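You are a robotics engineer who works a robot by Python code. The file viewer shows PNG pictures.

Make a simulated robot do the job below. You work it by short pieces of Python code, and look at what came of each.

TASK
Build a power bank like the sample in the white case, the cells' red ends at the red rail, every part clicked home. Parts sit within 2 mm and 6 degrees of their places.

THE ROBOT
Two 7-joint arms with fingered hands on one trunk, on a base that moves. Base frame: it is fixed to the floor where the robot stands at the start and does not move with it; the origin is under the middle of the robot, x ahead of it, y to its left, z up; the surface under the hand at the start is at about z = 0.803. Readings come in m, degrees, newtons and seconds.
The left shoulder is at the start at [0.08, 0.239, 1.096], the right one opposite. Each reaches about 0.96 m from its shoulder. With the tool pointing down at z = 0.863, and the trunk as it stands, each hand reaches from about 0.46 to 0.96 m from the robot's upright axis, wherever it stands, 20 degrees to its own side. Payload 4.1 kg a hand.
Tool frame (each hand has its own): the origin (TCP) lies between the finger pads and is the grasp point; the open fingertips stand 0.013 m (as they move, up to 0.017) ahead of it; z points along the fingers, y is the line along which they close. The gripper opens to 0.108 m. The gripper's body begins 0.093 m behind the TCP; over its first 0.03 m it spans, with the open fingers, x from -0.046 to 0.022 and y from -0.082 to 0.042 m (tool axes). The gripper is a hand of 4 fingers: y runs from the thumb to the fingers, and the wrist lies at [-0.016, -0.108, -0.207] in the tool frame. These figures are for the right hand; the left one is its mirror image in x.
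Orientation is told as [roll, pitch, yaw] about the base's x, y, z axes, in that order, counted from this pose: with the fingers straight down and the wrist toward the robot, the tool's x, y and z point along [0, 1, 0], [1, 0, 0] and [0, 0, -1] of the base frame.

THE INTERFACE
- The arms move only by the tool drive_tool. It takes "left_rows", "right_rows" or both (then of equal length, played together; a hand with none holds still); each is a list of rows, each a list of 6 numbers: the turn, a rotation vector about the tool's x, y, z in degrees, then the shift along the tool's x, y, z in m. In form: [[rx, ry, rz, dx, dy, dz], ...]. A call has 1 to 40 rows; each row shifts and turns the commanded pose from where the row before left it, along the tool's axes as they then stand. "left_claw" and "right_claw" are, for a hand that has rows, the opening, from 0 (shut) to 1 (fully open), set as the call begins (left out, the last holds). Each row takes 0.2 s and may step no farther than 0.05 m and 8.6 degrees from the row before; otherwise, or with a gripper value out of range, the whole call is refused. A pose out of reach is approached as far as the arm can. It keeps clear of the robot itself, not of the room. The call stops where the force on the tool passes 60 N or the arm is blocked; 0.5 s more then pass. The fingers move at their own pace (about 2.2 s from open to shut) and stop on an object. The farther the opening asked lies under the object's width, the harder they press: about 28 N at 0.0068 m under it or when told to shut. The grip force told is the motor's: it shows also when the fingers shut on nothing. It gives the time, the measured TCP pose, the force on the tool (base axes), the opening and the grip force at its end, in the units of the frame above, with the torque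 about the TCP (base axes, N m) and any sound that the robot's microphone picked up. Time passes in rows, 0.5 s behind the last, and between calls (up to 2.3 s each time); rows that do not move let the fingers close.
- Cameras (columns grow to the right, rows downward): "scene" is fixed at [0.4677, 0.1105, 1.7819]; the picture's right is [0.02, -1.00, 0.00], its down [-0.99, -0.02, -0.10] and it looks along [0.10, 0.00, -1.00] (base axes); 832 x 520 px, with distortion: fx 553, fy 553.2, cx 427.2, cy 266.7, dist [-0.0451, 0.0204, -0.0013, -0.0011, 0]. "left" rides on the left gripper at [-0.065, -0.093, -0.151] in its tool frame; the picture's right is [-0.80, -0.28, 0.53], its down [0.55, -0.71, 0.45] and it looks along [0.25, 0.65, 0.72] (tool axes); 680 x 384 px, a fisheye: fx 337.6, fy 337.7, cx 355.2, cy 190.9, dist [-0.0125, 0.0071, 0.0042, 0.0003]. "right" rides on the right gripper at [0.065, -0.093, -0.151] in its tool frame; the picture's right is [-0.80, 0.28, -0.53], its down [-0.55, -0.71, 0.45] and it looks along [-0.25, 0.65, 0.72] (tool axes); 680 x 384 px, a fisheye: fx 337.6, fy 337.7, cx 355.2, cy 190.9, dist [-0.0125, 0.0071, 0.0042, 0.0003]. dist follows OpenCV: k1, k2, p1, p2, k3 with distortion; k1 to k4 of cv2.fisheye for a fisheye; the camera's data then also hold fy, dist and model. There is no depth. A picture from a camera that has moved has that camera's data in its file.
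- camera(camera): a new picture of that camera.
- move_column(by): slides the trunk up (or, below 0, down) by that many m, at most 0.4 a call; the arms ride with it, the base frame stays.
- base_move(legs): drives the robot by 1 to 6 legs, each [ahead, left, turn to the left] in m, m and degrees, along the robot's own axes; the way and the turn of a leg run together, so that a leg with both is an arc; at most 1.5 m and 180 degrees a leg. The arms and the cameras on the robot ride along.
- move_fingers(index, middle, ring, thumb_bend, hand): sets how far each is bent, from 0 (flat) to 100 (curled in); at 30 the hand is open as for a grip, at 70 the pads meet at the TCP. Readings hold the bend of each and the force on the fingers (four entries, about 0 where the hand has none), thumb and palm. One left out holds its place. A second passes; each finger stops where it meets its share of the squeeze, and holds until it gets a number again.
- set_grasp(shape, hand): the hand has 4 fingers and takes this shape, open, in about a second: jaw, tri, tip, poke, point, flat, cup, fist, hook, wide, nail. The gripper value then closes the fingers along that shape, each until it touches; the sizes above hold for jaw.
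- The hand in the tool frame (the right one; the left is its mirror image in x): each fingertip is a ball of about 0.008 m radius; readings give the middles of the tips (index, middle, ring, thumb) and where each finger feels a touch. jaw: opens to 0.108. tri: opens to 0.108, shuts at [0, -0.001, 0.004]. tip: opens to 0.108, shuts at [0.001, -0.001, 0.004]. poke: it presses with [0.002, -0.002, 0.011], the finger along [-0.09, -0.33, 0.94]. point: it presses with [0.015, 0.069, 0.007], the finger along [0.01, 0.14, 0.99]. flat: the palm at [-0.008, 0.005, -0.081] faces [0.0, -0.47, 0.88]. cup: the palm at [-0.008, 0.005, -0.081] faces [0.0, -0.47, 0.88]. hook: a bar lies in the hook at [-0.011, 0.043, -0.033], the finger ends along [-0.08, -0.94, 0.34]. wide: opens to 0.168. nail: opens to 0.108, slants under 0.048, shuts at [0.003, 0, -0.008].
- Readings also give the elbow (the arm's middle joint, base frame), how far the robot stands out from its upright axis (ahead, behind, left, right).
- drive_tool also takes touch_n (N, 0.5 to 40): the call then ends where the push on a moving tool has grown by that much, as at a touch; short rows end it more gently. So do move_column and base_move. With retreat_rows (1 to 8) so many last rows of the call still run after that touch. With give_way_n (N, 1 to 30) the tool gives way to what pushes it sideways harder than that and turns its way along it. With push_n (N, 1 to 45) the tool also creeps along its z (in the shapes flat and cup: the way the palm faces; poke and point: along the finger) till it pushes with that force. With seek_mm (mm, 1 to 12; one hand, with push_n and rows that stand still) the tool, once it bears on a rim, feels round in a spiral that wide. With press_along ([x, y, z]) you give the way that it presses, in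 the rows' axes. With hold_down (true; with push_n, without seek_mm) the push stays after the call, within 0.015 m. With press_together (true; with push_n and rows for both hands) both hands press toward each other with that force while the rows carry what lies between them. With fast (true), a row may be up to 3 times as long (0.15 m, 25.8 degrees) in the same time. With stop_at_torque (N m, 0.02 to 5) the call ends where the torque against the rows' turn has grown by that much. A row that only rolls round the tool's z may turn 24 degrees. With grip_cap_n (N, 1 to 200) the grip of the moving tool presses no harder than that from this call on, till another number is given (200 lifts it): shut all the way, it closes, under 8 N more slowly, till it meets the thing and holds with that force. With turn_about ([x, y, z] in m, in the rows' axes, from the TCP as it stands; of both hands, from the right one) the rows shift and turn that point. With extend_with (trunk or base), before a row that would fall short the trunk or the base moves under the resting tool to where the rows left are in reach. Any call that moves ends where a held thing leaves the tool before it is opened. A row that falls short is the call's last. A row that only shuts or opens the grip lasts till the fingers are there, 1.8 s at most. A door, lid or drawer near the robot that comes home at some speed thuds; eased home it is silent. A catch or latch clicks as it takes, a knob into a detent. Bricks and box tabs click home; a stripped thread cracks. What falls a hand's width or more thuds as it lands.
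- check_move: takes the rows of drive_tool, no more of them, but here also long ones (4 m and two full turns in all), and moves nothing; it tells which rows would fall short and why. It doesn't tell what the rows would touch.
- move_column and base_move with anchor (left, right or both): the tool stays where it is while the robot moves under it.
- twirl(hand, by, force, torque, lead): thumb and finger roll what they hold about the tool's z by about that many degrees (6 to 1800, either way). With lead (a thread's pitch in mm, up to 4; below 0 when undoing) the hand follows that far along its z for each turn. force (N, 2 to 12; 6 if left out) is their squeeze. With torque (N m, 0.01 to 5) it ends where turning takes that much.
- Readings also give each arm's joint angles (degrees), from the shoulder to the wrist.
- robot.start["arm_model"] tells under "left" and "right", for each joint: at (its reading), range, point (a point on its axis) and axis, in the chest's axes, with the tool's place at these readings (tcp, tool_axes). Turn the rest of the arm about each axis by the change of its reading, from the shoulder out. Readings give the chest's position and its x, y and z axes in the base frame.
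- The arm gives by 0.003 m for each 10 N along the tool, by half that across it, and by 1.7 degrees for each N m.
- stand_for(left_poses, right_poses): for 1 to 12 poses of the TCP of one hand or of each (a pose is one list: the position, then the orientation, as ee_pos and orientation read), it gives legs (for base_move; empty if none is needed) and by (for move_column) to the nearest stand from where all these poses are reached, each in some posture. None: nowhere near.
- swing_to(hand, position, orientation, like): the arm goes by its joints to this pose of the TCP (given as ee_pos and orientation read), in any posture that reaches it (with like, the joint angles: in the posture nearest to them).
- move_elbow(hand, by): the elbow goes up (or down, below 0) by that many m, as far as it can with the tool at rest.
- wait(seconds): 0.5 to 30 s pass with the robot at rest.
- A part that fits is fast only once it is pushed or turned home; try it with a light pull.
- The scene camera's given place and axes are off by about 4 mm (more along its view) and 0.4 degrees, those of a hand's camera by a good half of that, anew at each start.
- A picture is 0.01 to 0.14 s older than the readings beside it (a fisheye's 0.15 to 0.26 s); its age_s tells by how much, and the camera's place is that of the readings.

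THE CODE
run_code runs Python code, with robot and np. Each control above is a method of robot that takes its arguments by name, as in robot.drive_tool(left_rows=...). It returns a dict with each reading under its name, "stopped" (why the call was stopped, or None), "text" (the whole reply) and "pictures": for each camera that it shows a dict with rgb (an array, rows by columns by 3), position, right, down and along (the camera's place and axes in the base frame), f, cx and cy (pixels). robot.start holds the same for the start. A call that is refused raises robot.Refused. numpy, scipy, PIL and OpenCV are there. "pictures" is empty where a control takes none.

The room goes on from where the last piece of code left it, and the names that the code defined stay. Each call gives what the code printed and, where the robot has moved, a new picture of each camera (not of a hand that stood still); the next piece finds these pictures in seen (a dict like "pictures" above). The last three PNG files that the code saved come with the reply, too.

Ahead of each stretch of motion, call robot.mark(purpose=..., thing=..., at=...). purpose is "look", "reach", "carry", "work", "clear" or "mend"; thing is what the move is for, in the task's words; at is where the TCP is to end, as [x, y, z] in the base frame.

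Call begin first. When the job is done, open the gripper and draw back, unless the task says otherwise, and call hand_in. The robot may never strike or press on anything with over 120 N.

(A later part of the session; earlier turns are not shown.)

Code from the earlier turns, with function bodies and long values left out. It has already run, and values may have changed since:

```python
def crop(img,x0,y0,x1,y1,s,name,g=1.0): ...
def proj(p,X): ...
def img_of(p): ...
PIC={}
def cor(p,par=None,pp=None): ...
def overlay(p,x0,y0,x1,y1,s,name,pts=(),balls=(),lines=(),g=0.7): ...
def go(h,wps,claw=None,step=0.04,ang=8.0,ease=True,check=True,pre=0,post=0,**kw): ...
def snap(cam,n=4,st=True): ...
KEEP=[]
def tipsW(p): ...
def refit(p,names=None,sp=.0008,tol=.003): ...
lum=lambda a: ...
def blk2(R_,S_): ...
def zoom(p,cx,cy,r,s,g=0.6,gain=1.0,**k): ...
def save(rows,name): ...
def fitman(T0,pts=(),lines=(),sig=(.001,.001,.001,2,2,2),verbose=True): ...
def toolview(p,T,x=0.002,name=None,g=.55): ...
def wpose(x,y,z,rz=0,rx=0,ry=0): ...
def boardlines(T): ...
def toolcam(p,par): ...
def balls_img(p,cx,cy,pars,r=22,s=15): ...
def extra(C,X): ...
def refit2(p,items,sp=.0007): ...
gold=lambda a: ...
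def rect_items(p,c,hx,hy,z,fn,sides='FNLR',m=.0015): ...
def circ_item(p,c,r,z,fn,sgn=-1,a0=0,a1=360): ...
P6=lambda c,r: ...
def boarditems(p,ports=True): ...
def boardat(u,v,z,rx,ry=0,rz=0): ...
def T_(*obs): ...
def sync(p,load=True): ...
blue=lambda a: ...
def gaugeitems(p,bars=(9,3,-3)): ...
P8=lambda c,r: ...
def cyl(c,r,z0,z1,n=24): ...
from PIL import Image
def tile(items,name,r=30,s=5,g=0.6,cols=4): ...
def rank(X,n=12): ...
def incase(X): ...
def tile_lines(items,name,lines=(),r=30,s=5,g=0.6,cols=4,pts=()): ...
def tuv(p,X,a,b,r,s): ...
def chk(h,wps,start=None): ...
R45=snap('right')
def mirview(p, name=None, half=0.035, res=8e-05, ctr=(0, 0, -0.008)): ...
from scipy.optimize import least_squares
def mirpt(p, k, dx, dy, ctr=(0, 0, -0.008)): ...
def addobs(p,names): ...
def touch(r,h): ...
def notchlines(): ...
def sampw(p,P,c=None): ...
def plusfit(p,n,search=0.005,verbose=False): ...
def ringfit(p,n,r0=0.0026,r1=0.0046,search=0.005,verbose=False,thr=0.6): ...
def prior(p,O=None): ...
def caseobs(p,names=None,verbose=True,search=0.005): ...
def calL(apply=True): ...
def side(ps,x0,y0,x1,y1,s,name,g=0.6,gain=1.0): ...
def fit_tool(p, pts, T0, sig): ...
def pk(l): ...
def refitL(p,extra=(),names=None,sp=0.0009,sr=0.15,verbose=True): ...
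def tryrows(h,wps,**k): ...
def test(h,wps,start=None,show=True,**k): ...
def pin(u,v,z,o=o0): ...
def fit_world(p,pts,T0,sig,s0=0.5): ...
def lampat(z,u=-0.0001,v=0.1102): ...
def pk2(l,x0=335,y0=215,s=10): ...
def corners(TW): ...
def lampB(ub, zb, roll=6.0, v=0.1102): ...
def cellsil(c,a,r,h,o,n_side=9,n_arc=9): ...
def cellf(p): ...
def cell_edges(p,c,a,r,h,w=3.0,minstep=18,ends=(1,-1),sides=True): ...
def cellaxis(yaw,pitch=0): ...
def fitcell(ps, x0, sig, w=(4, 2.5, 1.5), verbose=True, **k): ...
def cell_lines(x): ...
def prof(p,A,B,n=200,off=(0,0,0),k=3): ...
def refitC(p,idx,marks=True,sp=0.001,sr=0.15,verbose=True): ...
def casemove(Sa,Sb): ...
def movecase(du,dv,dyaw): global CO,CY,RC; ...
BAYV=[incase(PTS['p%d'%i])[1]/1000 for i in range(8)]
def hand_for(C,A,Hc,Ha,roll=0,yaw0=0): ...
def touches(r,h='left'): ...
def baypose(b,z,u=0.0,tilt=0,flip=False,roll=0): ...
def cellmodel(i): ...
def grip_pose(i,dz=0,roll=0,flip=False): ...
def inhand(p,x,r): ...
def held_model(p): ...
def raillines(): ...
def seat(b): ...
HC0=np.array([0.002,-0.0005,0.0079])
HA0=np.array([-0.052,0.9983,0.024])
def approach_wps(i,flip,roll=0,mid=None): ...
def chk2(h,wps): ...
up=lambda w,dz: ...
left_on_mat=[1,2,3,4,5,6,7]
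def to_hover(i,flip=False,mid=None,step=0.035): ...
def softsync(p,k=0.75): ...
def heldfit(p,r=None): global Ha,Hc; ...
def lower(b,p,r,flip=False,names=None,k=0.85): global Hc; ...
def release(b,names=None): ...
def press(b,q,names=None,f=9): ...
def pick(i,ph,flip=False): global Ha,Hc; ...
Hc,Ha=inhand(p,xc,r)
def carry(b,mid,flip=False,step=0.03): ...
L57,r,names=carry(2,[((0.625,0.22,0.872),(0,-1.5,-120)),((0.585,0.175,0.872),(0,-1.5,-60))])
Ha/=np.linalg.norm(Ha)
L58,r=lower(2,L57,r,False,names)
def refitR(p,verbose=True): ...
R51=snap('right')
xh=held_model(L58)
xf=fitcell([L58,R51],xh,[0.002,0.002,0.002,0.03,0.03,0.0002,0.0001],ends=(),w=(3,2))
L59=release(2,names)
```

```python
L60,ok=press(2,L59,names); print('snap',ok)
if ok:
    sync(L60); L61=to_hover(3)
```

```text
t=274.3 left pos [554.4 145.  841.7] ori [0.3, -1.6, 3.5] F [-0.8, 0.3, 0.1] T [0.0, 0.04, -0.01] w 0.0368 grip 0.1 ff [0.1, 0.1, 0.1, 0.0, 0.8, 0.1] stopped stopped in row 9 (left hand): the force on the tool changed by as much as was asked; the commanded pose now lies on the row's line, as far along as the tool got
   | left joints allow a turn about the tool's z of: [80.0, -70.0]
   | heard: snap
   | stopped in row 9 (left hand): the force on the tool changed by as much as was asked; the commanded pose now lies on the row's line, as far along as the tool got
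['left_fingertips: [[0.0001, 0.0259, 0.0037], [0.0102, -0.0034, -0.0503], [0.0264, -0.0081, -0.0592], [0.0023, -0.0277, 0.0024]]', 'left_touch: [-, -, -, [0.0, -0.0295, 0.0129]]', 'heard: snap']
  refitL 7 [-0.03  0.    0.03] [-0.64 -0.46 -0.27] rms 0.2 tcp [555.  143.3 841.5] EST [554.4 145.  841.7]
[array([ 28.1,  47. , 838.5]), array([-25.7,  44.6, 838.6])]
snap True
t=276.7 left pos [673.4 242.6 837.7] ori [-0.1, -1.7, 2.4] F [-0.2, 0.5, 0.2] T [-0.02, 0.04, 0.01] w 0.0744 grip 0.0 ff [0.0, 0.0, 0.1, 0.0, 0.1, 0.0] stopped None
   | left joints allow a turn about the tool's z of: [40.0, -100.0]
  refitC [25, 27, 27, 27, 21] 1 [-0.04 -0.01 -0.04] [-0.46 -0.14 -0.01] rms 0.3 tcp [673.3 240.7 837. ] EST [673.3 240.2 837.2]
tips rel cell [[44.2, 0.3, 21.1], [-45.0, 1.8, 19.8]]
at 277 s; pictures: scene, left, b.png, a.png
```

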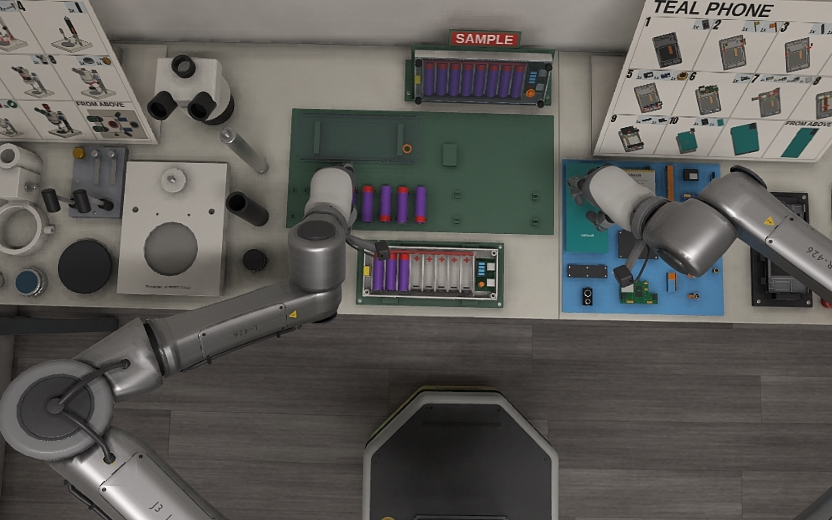

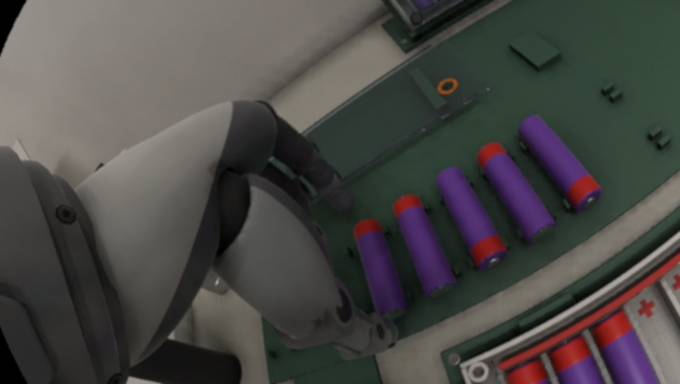

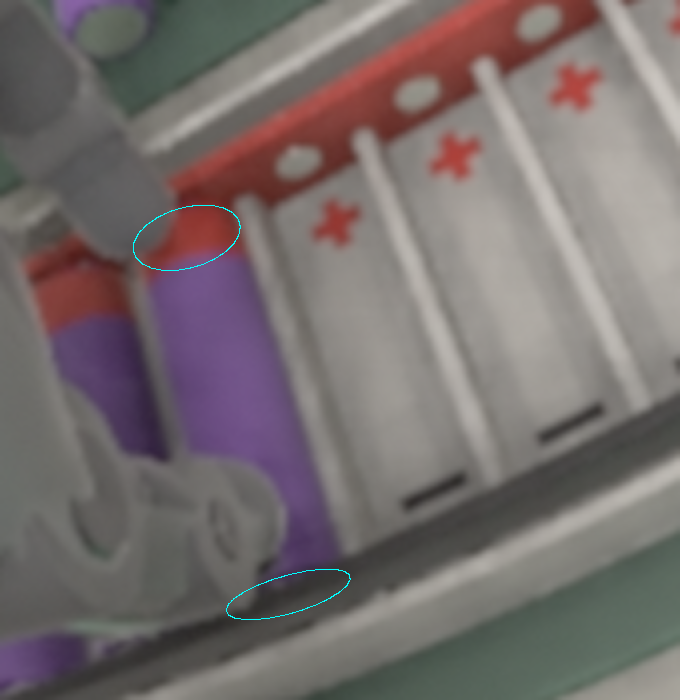

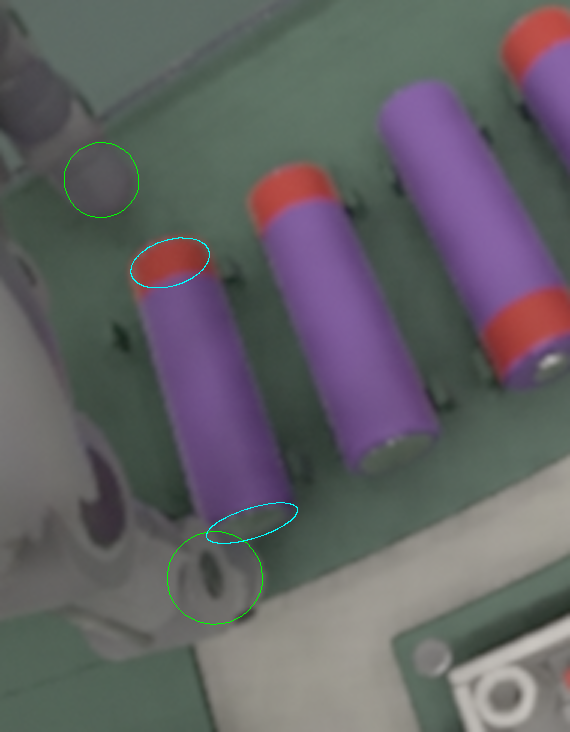

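```python
HC0[2]=0.0075
L62=pick(3,L61)
if Hc[2]<0.0092:
    softsync(L62); left_on_mat.remove(3)
    L63,r,names=carry(3,[])
```

```text
t=278.4 left pos [672.2 241.3 820.9] ori [-0.1, -1.7, 2.4] F [0.1, 0.0, 0.3] T [0.0, 0.0, -0.04] w 0.0744 grip 0.1 ff [0.0, 0.0, 0.0, 0.0, 0.1, 0.0] stopped None
   | left joints allow a turn about the tool's z of: [50.0, -110.0]
t=279.4 left pos [672.3 241.1 821.4] ori [-0.1, -1.8, 2.6] F [1.1, 0.0, 1.2] T [0.01, -0.05, 0.0] w 0.0623 grip 10.0 ff [6.4, 0.0, 0.0, 0.1, 6.5, 0.1] stopped None
   | left joints allow a turn about the tool's z of: [50.0, -110.0]
['left_fingertips: [[0.0005, 0.0359, 0.0035], [0.0092, -0.0045, -0.0539], [0.0273, -0.0083, -0.0619], [0.0039, -0.0384, 0.0035]]', 'left_touch: [[-0.0001, 0.0323, 0.0062], -, -, [0.0045, -0.0331, 0.0026]]']
  refitC [27, 27, 27, 23] 1 [-0.02 -0.06 -0.12] [ 0.91  0.05 -0.14] rms 0.33 tcp [674.5 239.9 821.7] EST [673.3 240.2 820.8]
[671.9 242.3 813.3] yaw [-0.69 -0.  ] D,L [18.15 63.  ] n [25] rms px 0.2
tips rel cell [[38.5, -0.5, 5.7], [-35.8, -0.1, 4.0]]
Hc [ 2.6 -2.7  8.3] mid y -0.82 Ha [-0.053  0.998  0.024]
t=283.0 left pos [552.4 120.1 849.8] ori [-0.1, -1.2, 2.5] F [-0.5, -0.3, -0.7] T [0.04, -0.01, -0.02] w 0.0608 grip 10.5 ff [8.9, 0.0, 0.0, 0.0, 9.1, 0.0] stopped None
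   | left joints allow a turn about the tool's z of: [80.0, -70.0]
['left_fingertips: [[0.0005, 0.0359, 0.0035], [0.0087, -0.0018, -0.064], [0.0279, -0.0046, -0.071], [0.0039, -0.0384, 0.0035]]', 'left_touch: [[-0.0001, 0.0308, 0.0064], -, -, [0.004, -0.0332, 0.003]]']
  refitL 6 [ 0.01 -0.01 -0.01] [-0.26  0.16 -0.21] rms 0.15 tcp [554.7 120.5 850.6] EST [554.2 120.8 849.2]
tips mid y -1.2 touch mid -1.2 Hc [ 2.56 -1.76  8.31]
cell [  0.5  24.6 842.3] bay 24.9 [-0.58 -0.25]
at 284 s; pictures: scene, left, a.png
```

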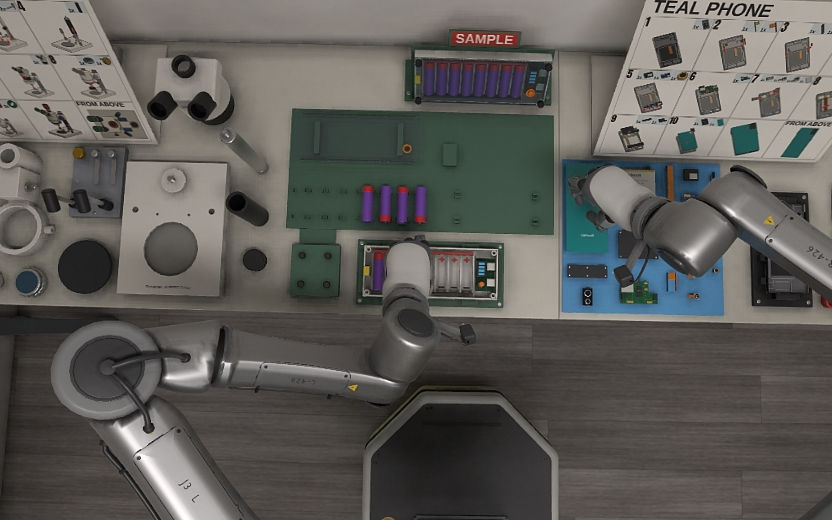

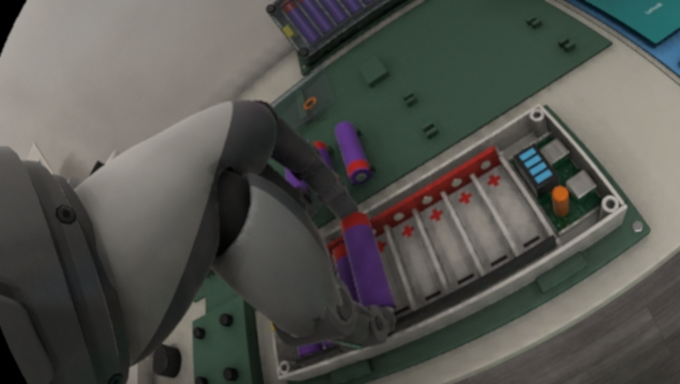

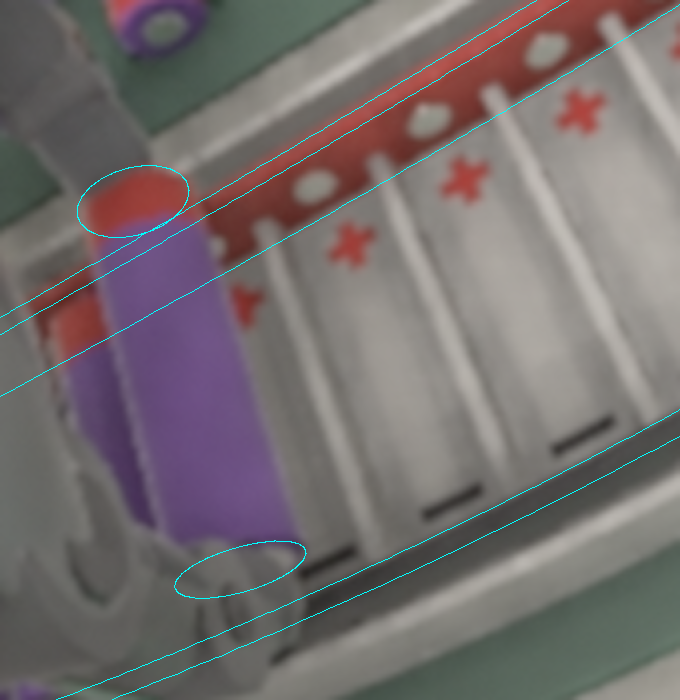

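```python
def lower_release(b,p,r,flip,names):
    q,r=lower(b,p,r,flip,names)
    c=incase(held_model(q)[:3])
    if abs(c[0])<0.95 and c[2]<835.7 and abs(c[1]-BAYV[b]*1000)<2.5:
        Image.open('a.png').save('c.png')
        return release(b,names),True
    return q,False
Hc[2]+=0.0006
L64,ok=lower_release(3,L63,r,False,names); print(ok)
```

```text
t=285.2 left pos [553.2 122.  842.9] ori [-0.1, -1.6, 2.1] F [-0.5, -0.2, 0.1] T [0.0, -0.02, -0.01] w 0.0605 grip 10.1 ff [8.9, 0.0, 0.0, 0.0, 9.1, 0.0] stopped stopped in row 6 (left hand): the force on the tool changed by as much as was asked; the commanded pose now lies on the row's line, as far along as the tool got
   | left joints allow a turn about the tool's z of: [80.0, -70.0]
   | stopped in row 6 (left hand): the force on the tool changed by as much as was asked; the commanded pose now lies on the row's line, as far along as the tool got
['left_fingertips: [[-0.0011, 0.036, 0.0047], [0.0087, -0.0018, -0.064], [0.0279, -0.0046, -0.071], [0.0039, -0.0384, 0.0035]]', 'left_touch: [[-0.0011, 0.0307, 0.0058], -, -, [0.0036, -0.0329, 0.0032]]']
  refitL 6 [-0.01 -0.03 -0.06] [-0.82 -0.   -0.02] rms 0.27 tcp [553.6 120.6 843.2] EST [553.2 122.  842.9]
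cell [  0.1  24.8 834.3] bay 24.9 [array([ 37.3,  23. , 839.5]), array([-37.3,  24.3, 838.7])]
t=287.9 left pos [552.2 122.1 843.8] ori [-0.1, -1.7, 2.1] F [-0.7, -0.6, 0.5] T [0.04, 0.01, 0.02] w 0.0736 grip 0.0 ff [0.0, 0.1, 0.0, 0.1, 0.1, 0.0] stopped None
   | left joints allow a turn about the tool's z of: [80.0, -70.0]
  refitL 6 [ 0.02 -0.01 -0.05] [-0.51 -0.37 -0.7 ] rms 0.19 tcp [553.6 120.8 844. ] EST [553.2 122.  843.9]
True
at 288 s; pictures: scene, left, b.png, c.png, a.png
```

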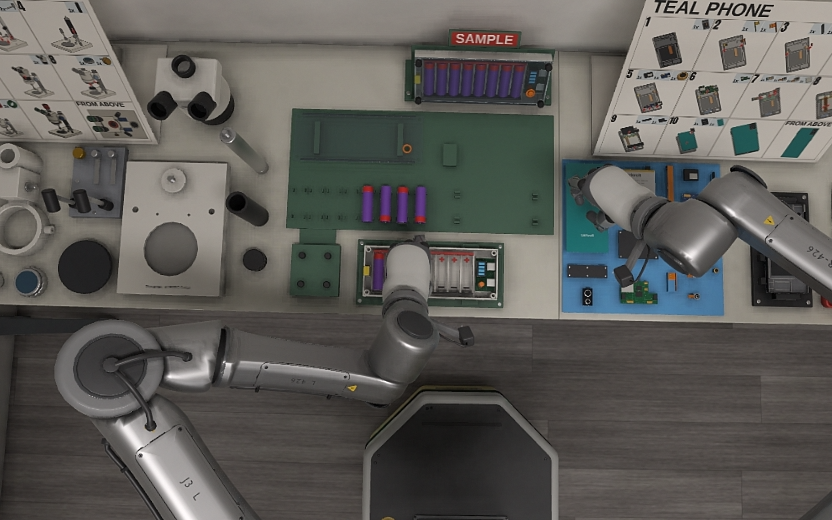

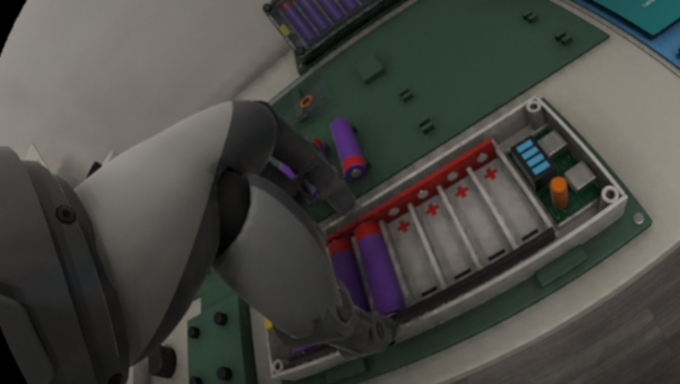

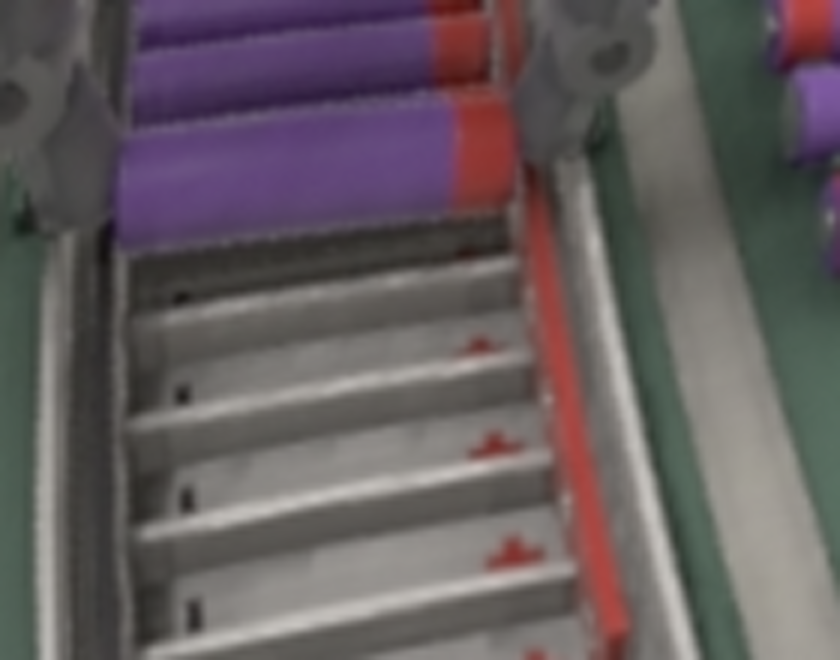

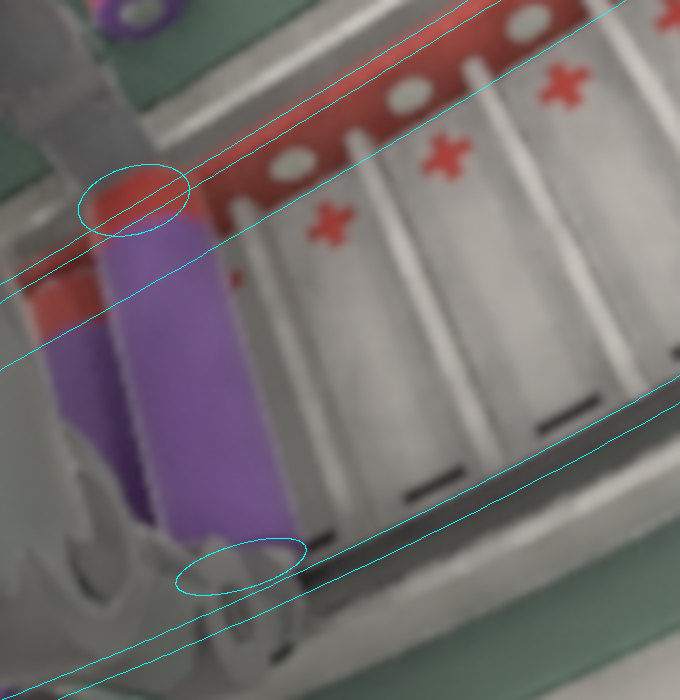

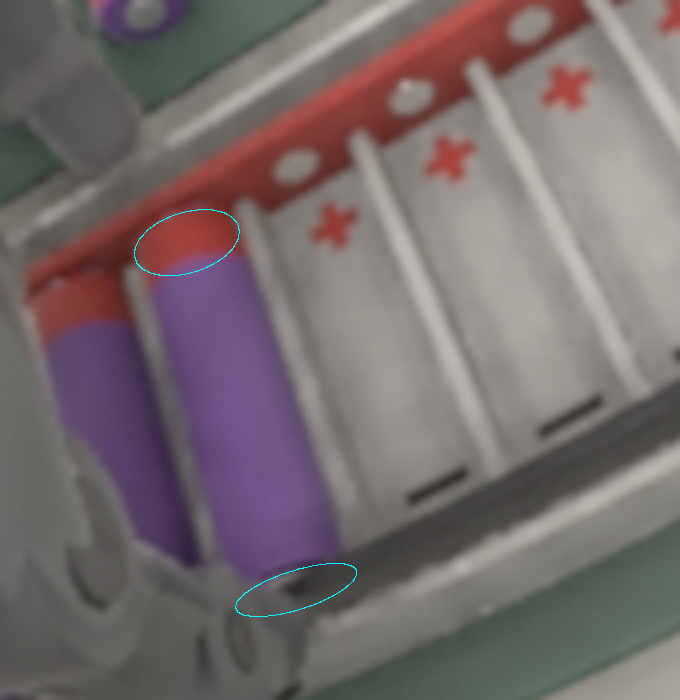

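```python
L65,ok=press(3,L64,names); print('snap',ok)
if ok:
    sync(L65); L66=to_hover(4)
```

```text
t=291.6 left pos [552.5 121.3 840.5] ori [-0.1, -1.6, 2.1] F [0.6, 0.5, 1.3] T [-0.01, 0.06, 0.0] w 0.0371 grip 0.1 ff [0.1, 0.0, 0.0, 0.1, 1.9, 0.1] stopped stopped in row 9 (left hand): the force on the tool changed by as much as was asked; the commanded pose now lies on the row's line, as far along as the tool got
   | left joints allow a turn about the tool's z of: [80.0, -70.0]
   | heard: snap
   | stopped in row 9 (left hand): the force on the tool changed by as much as was asked; the commanded pose now lies on the row's line, as far along as the tool got
['left_fingertips: [[-0.0008, 0.0269, 0.0052], [0.01, -0.0038, -0.0502], [0.027, -0.0076, -0.0602], [0.0013, -0.0269, 0.003]]', 'left_touch: [-, -, -, [0.0006, -0.0302, 0.0131]]', 'heard: snap']
  refitL 6 [ 0.04 -0.05 -0.08] [-0.25  1.03  0.1 ] rms 0.17 tcp [553.5 121.1 841. ] EST [552.5 121.3 840.5]
[array([ 28.1,  23.2, 836.5]), array([-25.8,  22.7, 837.3])]
snap True
t=294.0 left pos [672.5 211.2 837.3] ori [0.0, -1.3, 2.4] F [-0.3, 0.4, -0.1] T [-0.01, -0.02, 0.01] w 0.0723 grip 0.1 ff [0.1, 0.0, 0.0, 0.0, 0.0, 0.1] stopped None
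   | left joints allow a turn about the tool's z of: [50.0, -100.0]
  refitC [25, 27, 27, 27] 2 [-0.02 -0.   -0.09] [-0.65 -0.52 -0.45] rms 0.31 tcp [673.  209.2 837.3] EST [673.  209.2 836.8]
tips rel cell [[44.3, -0.4, 20.6], [-44.5, 0.8, 20.9]]
at 295 s; pictures: scene, left, b.png, a.png
```

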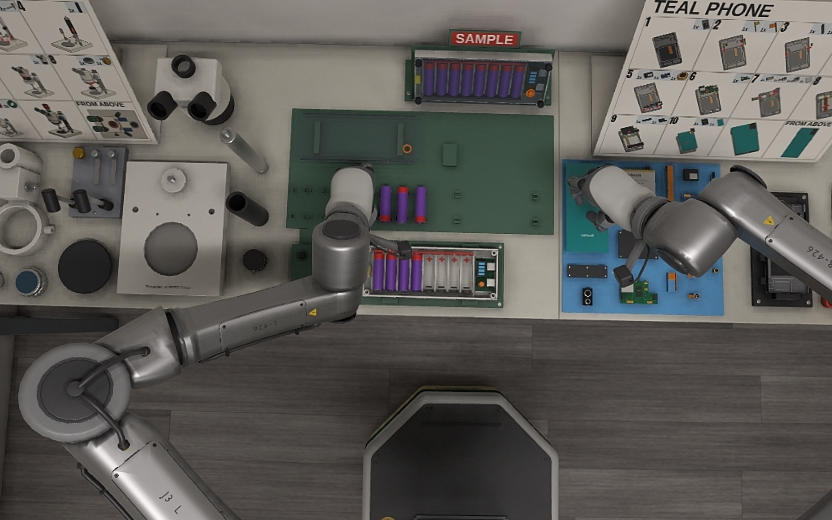

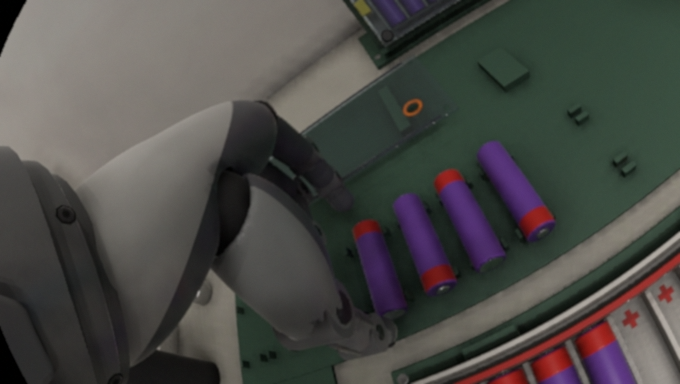

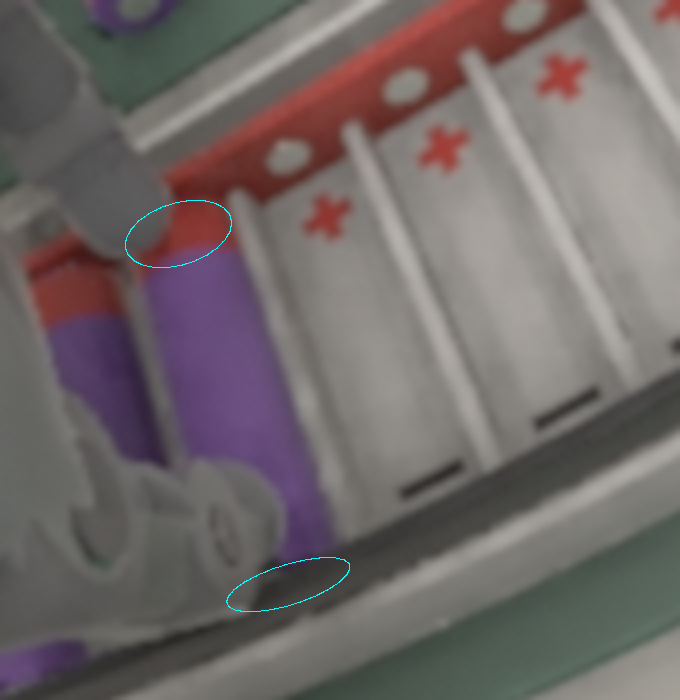

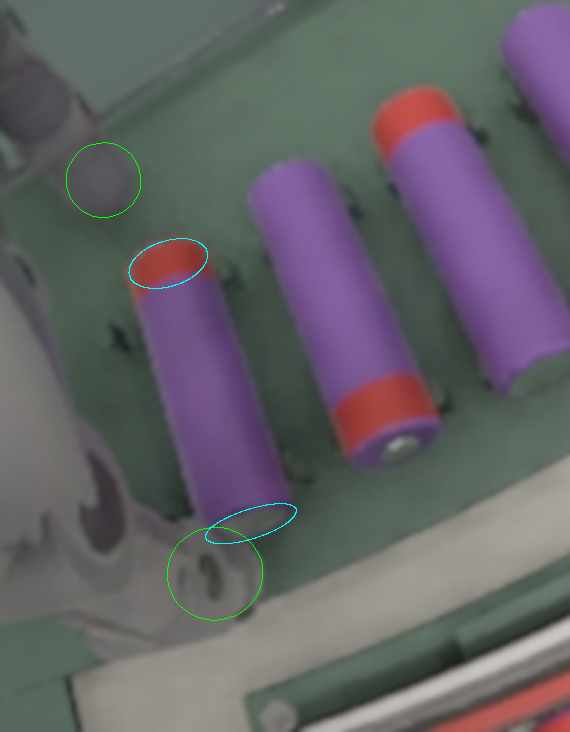

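```python
L67=pick(4,L66)
if Hc[2]<0.0092:
    softsync(L67); left_on_mat.remove(4)
    L68,r,names=carry(4,[])
```

```text
t=295.8 left pos [671.8 210.1 820.3] ori [-0.1, -1.7, 2.4] F [0.0, 0.1, 0.2] T [-0.02, 0.0, 0.02] w 0.0723 grip 0.0 ff [0.0, 0.0, 0.0, 0.0, 0.0, 0.0] stopped None
   | left joints allow a turn about the tool's z of: [60.0, -100.0]
t=297.1 left pos [671.8 210.1 820.8] ori [-0.1, -1.8, 2.4] F [0.2, 0.6, 1.7] T [0.0, -0.06, 0.02] w 0.0612 grip 10.4 ff [8.9, 0.0, 0.1, 0.0, 8.7, 0.1] stopped None
   | left joints allow a turn about the tool's z of: [60.0, -100.0]
['left_fingertips: [[-0.0003, 0.0373, 0.0042], [0.0088, -0.0038, -0.0556], [0.0271, -0.0084, -0.065], [0.0035, -0.0377, 0.0032]]', 'left_touch: [[0.0, 0.0312, 0.0063], -, -, [0.0038, -0.032, 0.0035]]']
  refitC [27, 27, 27] 1 [ 0.04 -0.02 -0.08] [-0.13 -1.56 -1.  ] rms 0.32 tcp [673.2 208.6 822.2] EST [673.  209.2 820.8]
[671.7 211.5 813.3] yaw [-0.75 -0.  ] D,L [18.21 63.  ] n [25] rms px 0.26
tips rel cell [[38.8, -1.2, 4.6], [-36.2, -0.9, 4.6]]
Hc [ 2.9 -1.7  8.9] mid y -0.33 Ha [-0.053  0.998  0.03 ]
t=299.9 left pos [553.5  99.1 850.5] ori [-0.1, -1.7, 2.4] F [0.1, 0.3, -0.4] T [-0.02, -0.01, 0.03] w 0.0602 grip 10.0 ff [8.8, 0.1, 0.1, 0.0, 8.6, 0.0] stopped None
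   | left joints allow a turn about the tool's z of: [80.0, -70.0]
['left_fingertips: [[0.0002, 0.0372, 0.0054], [0.0085, -0.0036, -0.0632], [0.0263, -0.0032, -0.071], [0.0035, -0.0377, 0.0032]]', 'left_touch: [[0.0001, 0.0322, 0.0062], -, -, [0.003, -0.0316, 0.0037]]']
  refitL 5 [ 0.03  0.02 -0.01] [-0.75  0.29 -1.18] rms 0.23 tcp [554.1  98.1 849.8] EST [553.   98.2 849.7]
tips mid y -0.25 touch mid 0.3 Hc [ 2.95 -1.    8.87]
cell [  1.    2.7 841. ] bay 2.8 [-0.69 -0.14]
at 300 s; pictures: scene, left, a.png
```

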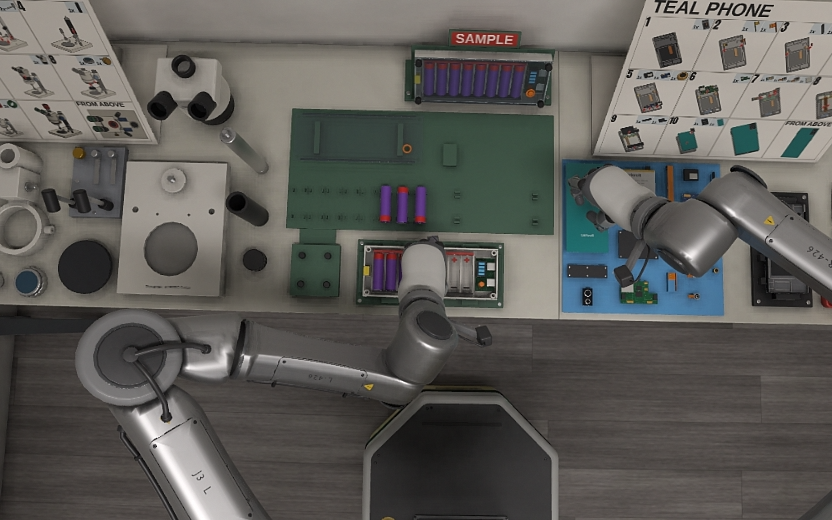

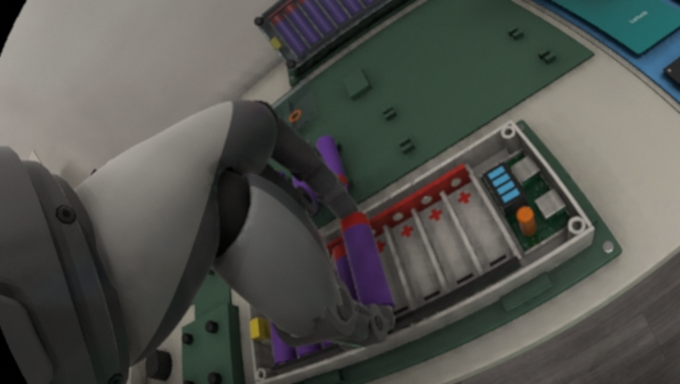

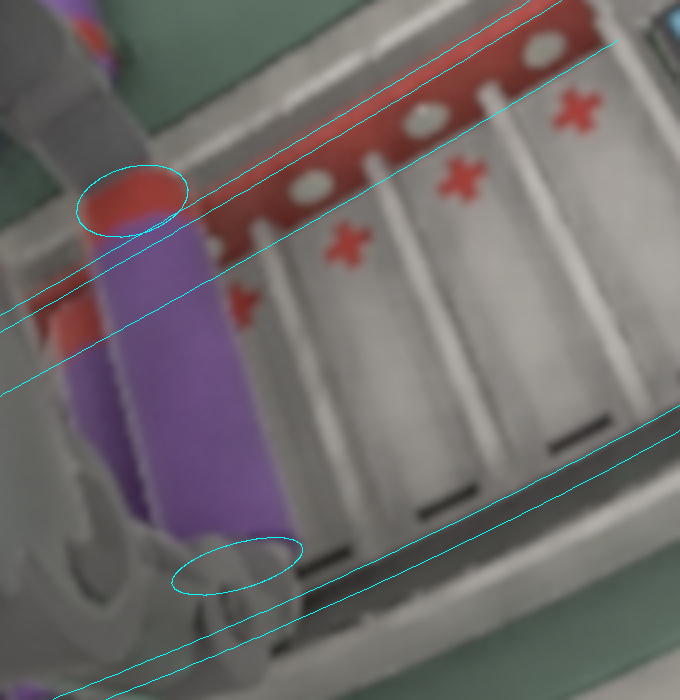

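```python
def lower(b,p,r,flip=False,names=None,k=0.85):
    global Hc
    tp=np.array(p['tips']); t=touches(r); Hc[1]=((tp[0,1]+tp[3,1])/2+(t[0][1]+t[3][1])/2)/2-0.00025
    z0=held_model(p)[2]; softsync(p,k)
    r=go('left',[baypose(b,min(z0,0.8395)-0.0004,0.0,flip=flip),baypose(b,0.829,0.0,flip=flip)],step=0.002,ease=False,touch_n=3)
    touch(r,'left')
    q=snap('left'); refitL(q,names=names)
    xh=held_model(q); print('cell',incase(xh[:3]).round(1),'bay',round(BAYV[b]*1000,1),[incase(t).round(1) for t in tipsW(q)[[0,3]]])
    overlay(q,320,170,490,345,4,'a.png',lines=cell_lines(xh)+raillines(),g=0.6)
    R=snap('right'); crop(img_of(R),30,0,170,130,5,'b.png',g=0.7)
    return q,r
Hc[2]+=0.0005
L69,ok=lower_release(4,L68,r,False,names); print(ok)
```

```text
t=302.3 left pos [551.7  99.9 842.5] ori [0.0, -1.7, 2.5] F [0.0, 0.4, -0.6] T [0.02, -0.01, 0.01] w 0.0602 grip 10.0 ff [9.5, 0.0, 0.1, 0.0, 9.3, 0.0] stopped stopped in row 7 (left hand): the force on the tool changed by as much as was asked; the commanded pose now lies on the row's line, as far along as the tool got
   | left joints allow a turn about the tool's z of: [80.0, -70.0]
   | stopped in row 7 (left hand): the force on the tool changed by as much as was asked; the commanded pose now lies on the row's line, as far along as the tool got
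['left_fingertips: [[0.0002, 0.0372, 0.0054], [0.0085, -0.0036, -0.0632], [0.0263, -0.0032, -0.071], [0.0035, -0.0377, 0.0032]]', 'left_touch: [[-0.0007, 0.0319, 0.0053], -, -, [0.0032, -0.0322, 0.0031]]']
  refitL 5 [ 0.02 -0.01  0.  ] [-0.77 -0.2   0.35] rms 0.27 tcp [552.2  98.4 843.3] EST [551.7  99.9 842.5]
cell [ -0.1   3.  833.9] bay 2.8 [array([ 37.3,   2.3, 839. ]), array([-37.7,   1.5, 839. ])]
t=304.8 left pos [551.7  99.9 842.6] ori [0.0, -1.8, 2.4] F [0.1, 0.0, 0.2] T [-0.01, 0.01, 0.01] w 0.073 grip 0.1 ff [0.0, 0.0, 0.0, 0.0, 0.0, 0.0] stopped None
   | left joints allow a turn about the tool's z of: [80.0, -70.0]
  refitL 5 [ 0.   -0.02  0.  ] [-0.73 -0.26  0.29] rms 0.29 tcp [552.2  98.4 843.3] EST [551.7  99.9 843.5]
True
at 305 s; pictures: scene, left, b.png, c.png, a.png
```

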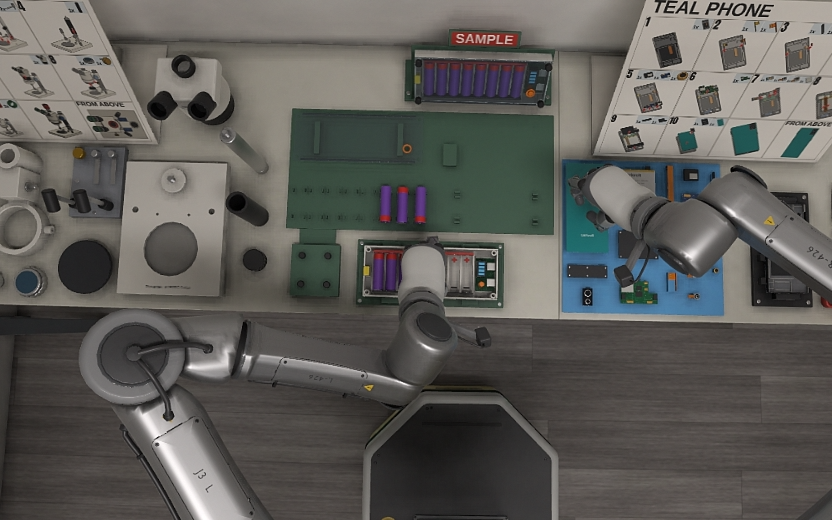

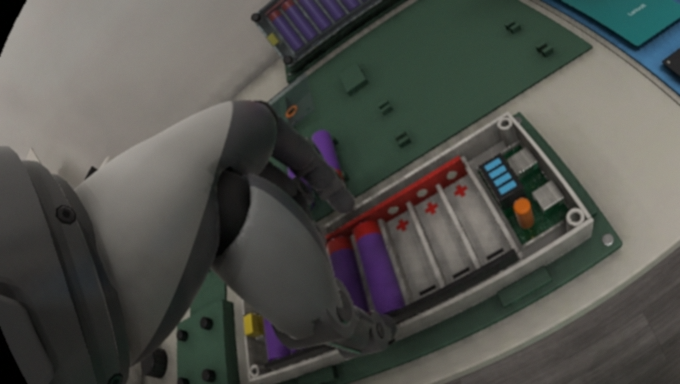

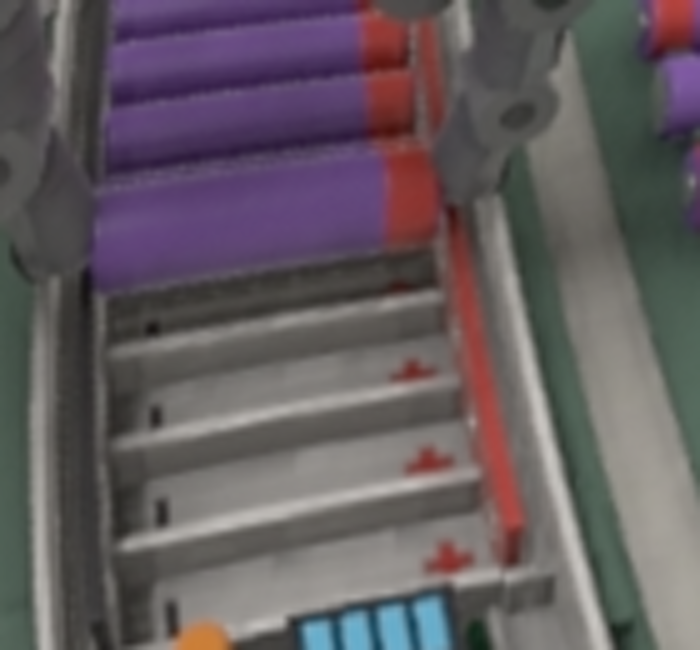

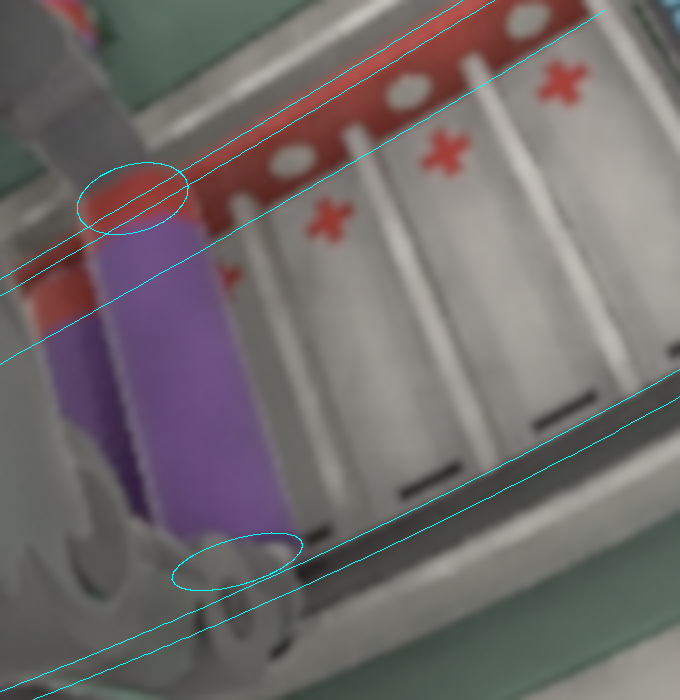

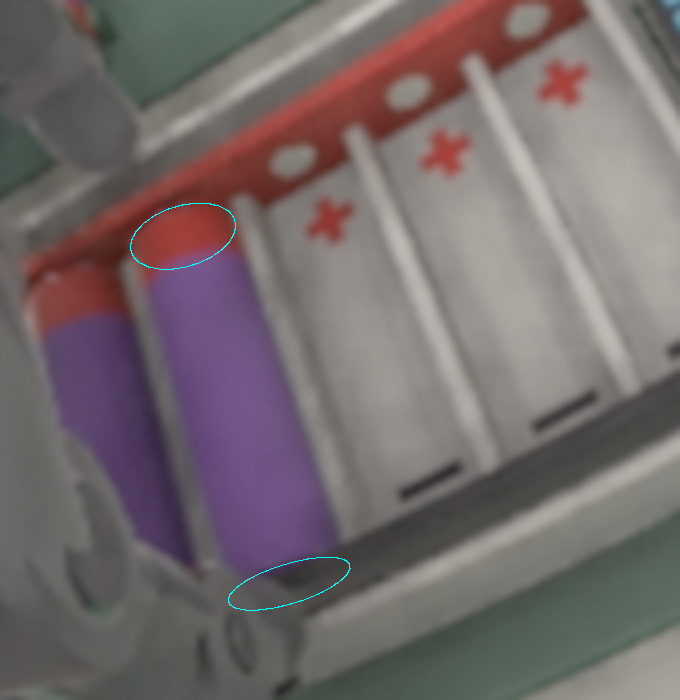

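```python
L70,ok=press(4,L69,names); print('snap',ok)
sync(L70)
Hc,Ha=HC0.copy(),HA0.copy()
g=grip_pose(5); hv=baypose(5,0.8405,flip=True); g2=grip_pose(7,flip=True); hv2=baypose(6,0.8405)
chk2('left',approach_wps(5,False)+[g,up(g,0.04),((0.632,0.145,0.872),(0,0,-60)),((0.59,0.11,0.872),(0,0,-120)),up(hv,0.015),baypose(5,0.833,flip=True),up(hv,0.02),up(g2,0.04),g2,up(g2,0.04),((0.63,0.095,0.872),(0,0,-120)),((0.59,0.075,0.872),(0,0,-60)),up(hv2,0.015),baypose(6,0.833)])
if ok: L71=to_hover(5)
```

```text
t=308.4 left pos [552.1  97.5 840.3] ori [0.0, -1.6, 2.3] F [-0.2, 0.1, 0.3] T [0.02, 0.02, 0.0] w 0.0371 grip 0.1 ff [0.0, 0.0, 0.1, 0.0, 0.9, 0.0] stopped stopped in row 9 (left hand): the force on the tool changed by as much as was asked; the commanded pose now lies on the row's line, as far along as the tool got
   | left joints allow a turn about the tool's z of: [80.0, -70.0]
   | heard: snap
   | stopped in row 9 (left hand): the force on the tool changed by as much as was asked; the commanded pose now lies on the row's line, as far along as the tool got
['left_fingertips: [[0.0005, 0.0257, 0.0041], [0.0092, -0.0035, -0.0503], [0.0275, -0.0073, -0.0594], [0.0021, -0.0265, 0.0028]]', 'left_touch: [-, -, -, [0.002, -0.0305, 0.0132]]', 'heard: snap']
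  refitL 5 [ 0.01 -0.02  0.02] [-1.27  1.71  0.57] rms 0.3 tcp [551.9  97.9 841.3] EST [552.1  97.5 840.3]
[array([ 25.5,   1.5, 837.9]), array([-26.8,   0.2, 837.8])]
snap True
every row is in reach
t=310.7 left pos [672.1 179.9 836.6] ori [0.0, -1.6, 2.3] F [0.2, -0.2, 0.6] T [0.02, 0.0, 0.01] w 0.0757 grip 0.0 ff [0.0, 0.0, 0.0, 0.0, 0.0, 0.0] stopped None
   | left joints allow a turn about the tool's z of: [50.0, -100.0]
  refitC [22, 27, 27] 2 [ 0.   -0.01 -0.03] [ 0.14 -1.26  0.31] rms 0.3 tcp [673.2 177.3 837.5] EST [673.3 177.9 836.8]
tips rel cell [[44.3, -1.5, 21.0], [-43.3, 0.5, 19.4]]
at 311 s; pictures: scene, left, b.png, a.png
```

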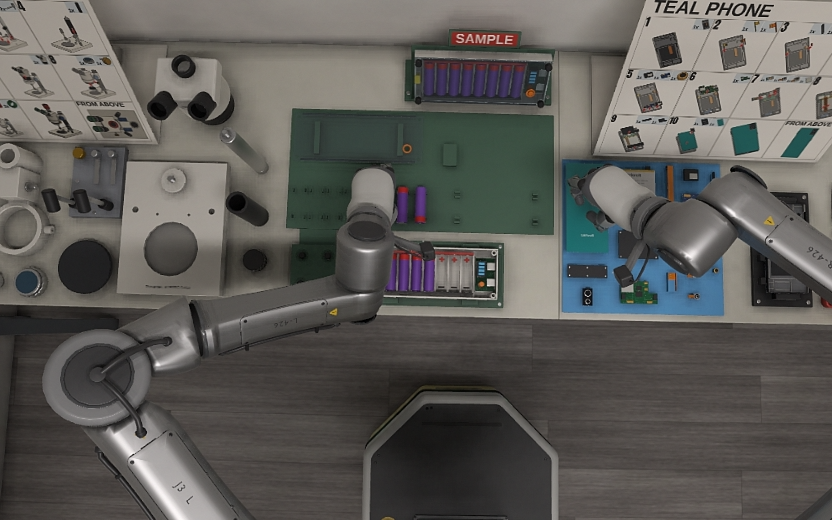

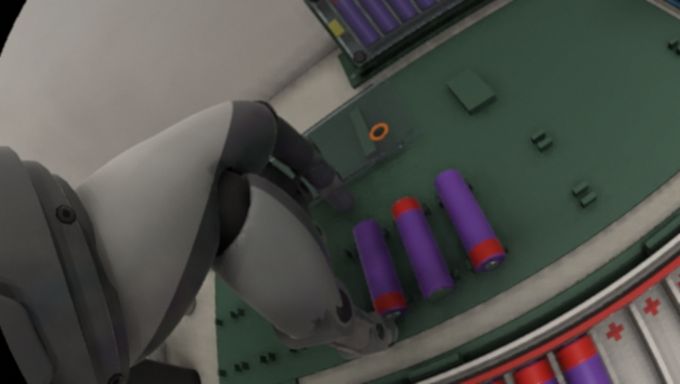

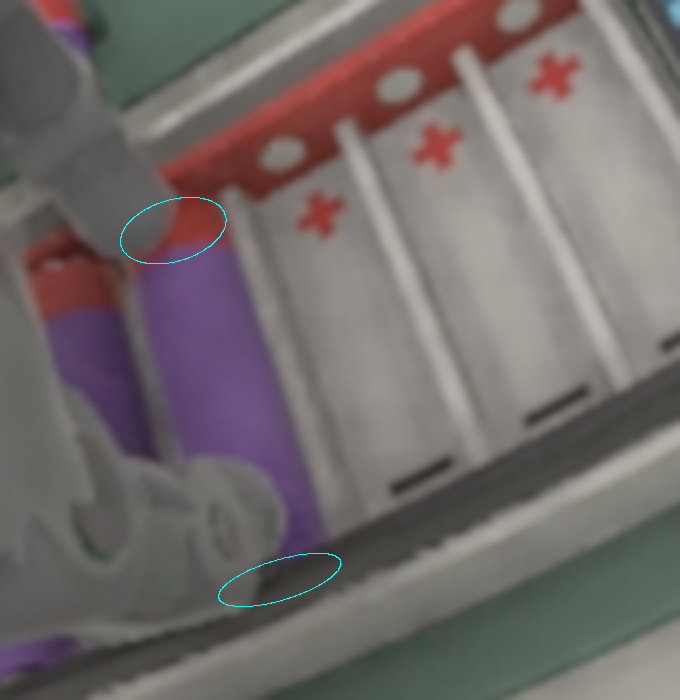

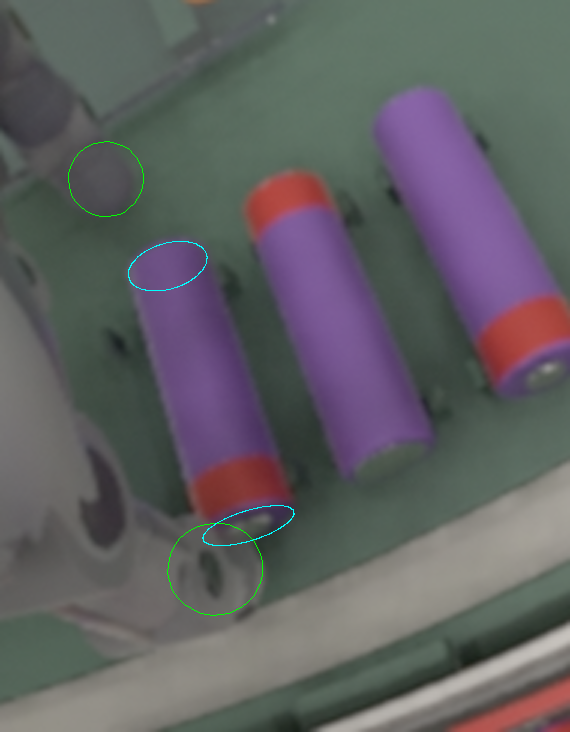

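```python
HC0[2]=0.0072
L72=pick(5,L71)
if Hc[2]<0.0092:
    softsync(L72); left_on_mat.remove(5)
    L73,r,names=carry(5,[((0.632,0.145,0.872),(0,-1.5,-60)),((0.59,0.11,0.872),(0,-1.5,-120))],flip=True)
```

```text
t=312.6 left pos [671.5 180.3 820.1] ori [-0.4, -1.7, 2.5] F [1.1, -0.6, -0.1] T [-0.02, -0.03, 0.02] w 0.0757 grip 0.1 ff [0.0, 0.1, 0.0, 0.2, 0.0, 0.0] stopped None
   | left joints allow a turn about the tool's z of: [50.0, -100.0]
t=313.7 left pos [671.5 180.3 820. ] ori [-0.4, -1.7, 2.5] F [-0.2, 1.1, 0.2] T [-0.02, 0.0, -0.02] w 0.0636 grip 9.8 ff [5.6, 0.1, 0.0, 0.0, 5.5, 0.0] stopped None
   | left joints allow a turn about the tool's z of: [50.0, -100.0]
['left_fingertips: [[0.0003, 0.0383, 0.005], [0.0091, -0.0039, -0.0527], [0.0265, -0.0069, -0.0612], [0.0041, -0.0387, 0.0035]]', 'left_touch: [[-0.0003, 0.031, 0.0035], -, -, [0.0044, -0.0322, 0.0035]]']
  refitC [27, 27] 2 [ 0.01 -0.02 -0.09] [ 0.57 -0.94 -0.92] rms 0.26 tcp [673.2 178.2 819.5] EST [673.3 177.9 820.5]
[673.  179.6 813.3] yaw [-0.5  0. ] D,L [18. 63.] n [13] rms px 0.37
tips rel cell [[38.6, 0.5, 2.3], [-37.8, 1.3, 1.9]]
Hc [ 1.4 -0.4  6.2] mid y -0.22 Ha [-0.05   0.998  0.028]
t=319.9 left pos [551.3  82.5 848.7] ori [0.0, -2.1, -177.4] F [0.2, 0.5, 0.0] T [-0.02, -0.04, -0.03] w 0.0623 grip 10.2 ff [8.6, 0.1, 0.0, 0.0, 8.4, 0.0] stopped None
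   | left joints allow a turn about the tool's z of: [80.0, -100.0]
['left_fingertips: [[0.0003, 0.0369, 0.0048], [0.0094, -0.0026, -0.0633], [0.0281, -0.0038, -0.0711], [0.0043, -0.038, 0.0032]]', 'left_touch: [[0.0004, 0.0321, 0.0041], -, -, [0.003, -0.0319, 0.0028]]']
  refitL 2 [-0.01  0.   -0.05] [ 0.56 -0.02 -0.21] rms 0.11 tcp [551.9  82.5 848.1] EST [551.7  80.6 847. ]
tips mid y -0.55 touch mid 0.1 Hc [ 1.43 -0.3   6.19]
cell [  0.2 -17.3 841.9] bay -19.2 [-0.35 -0.37]
at 320 s; pictures: scene, left, a.png
```

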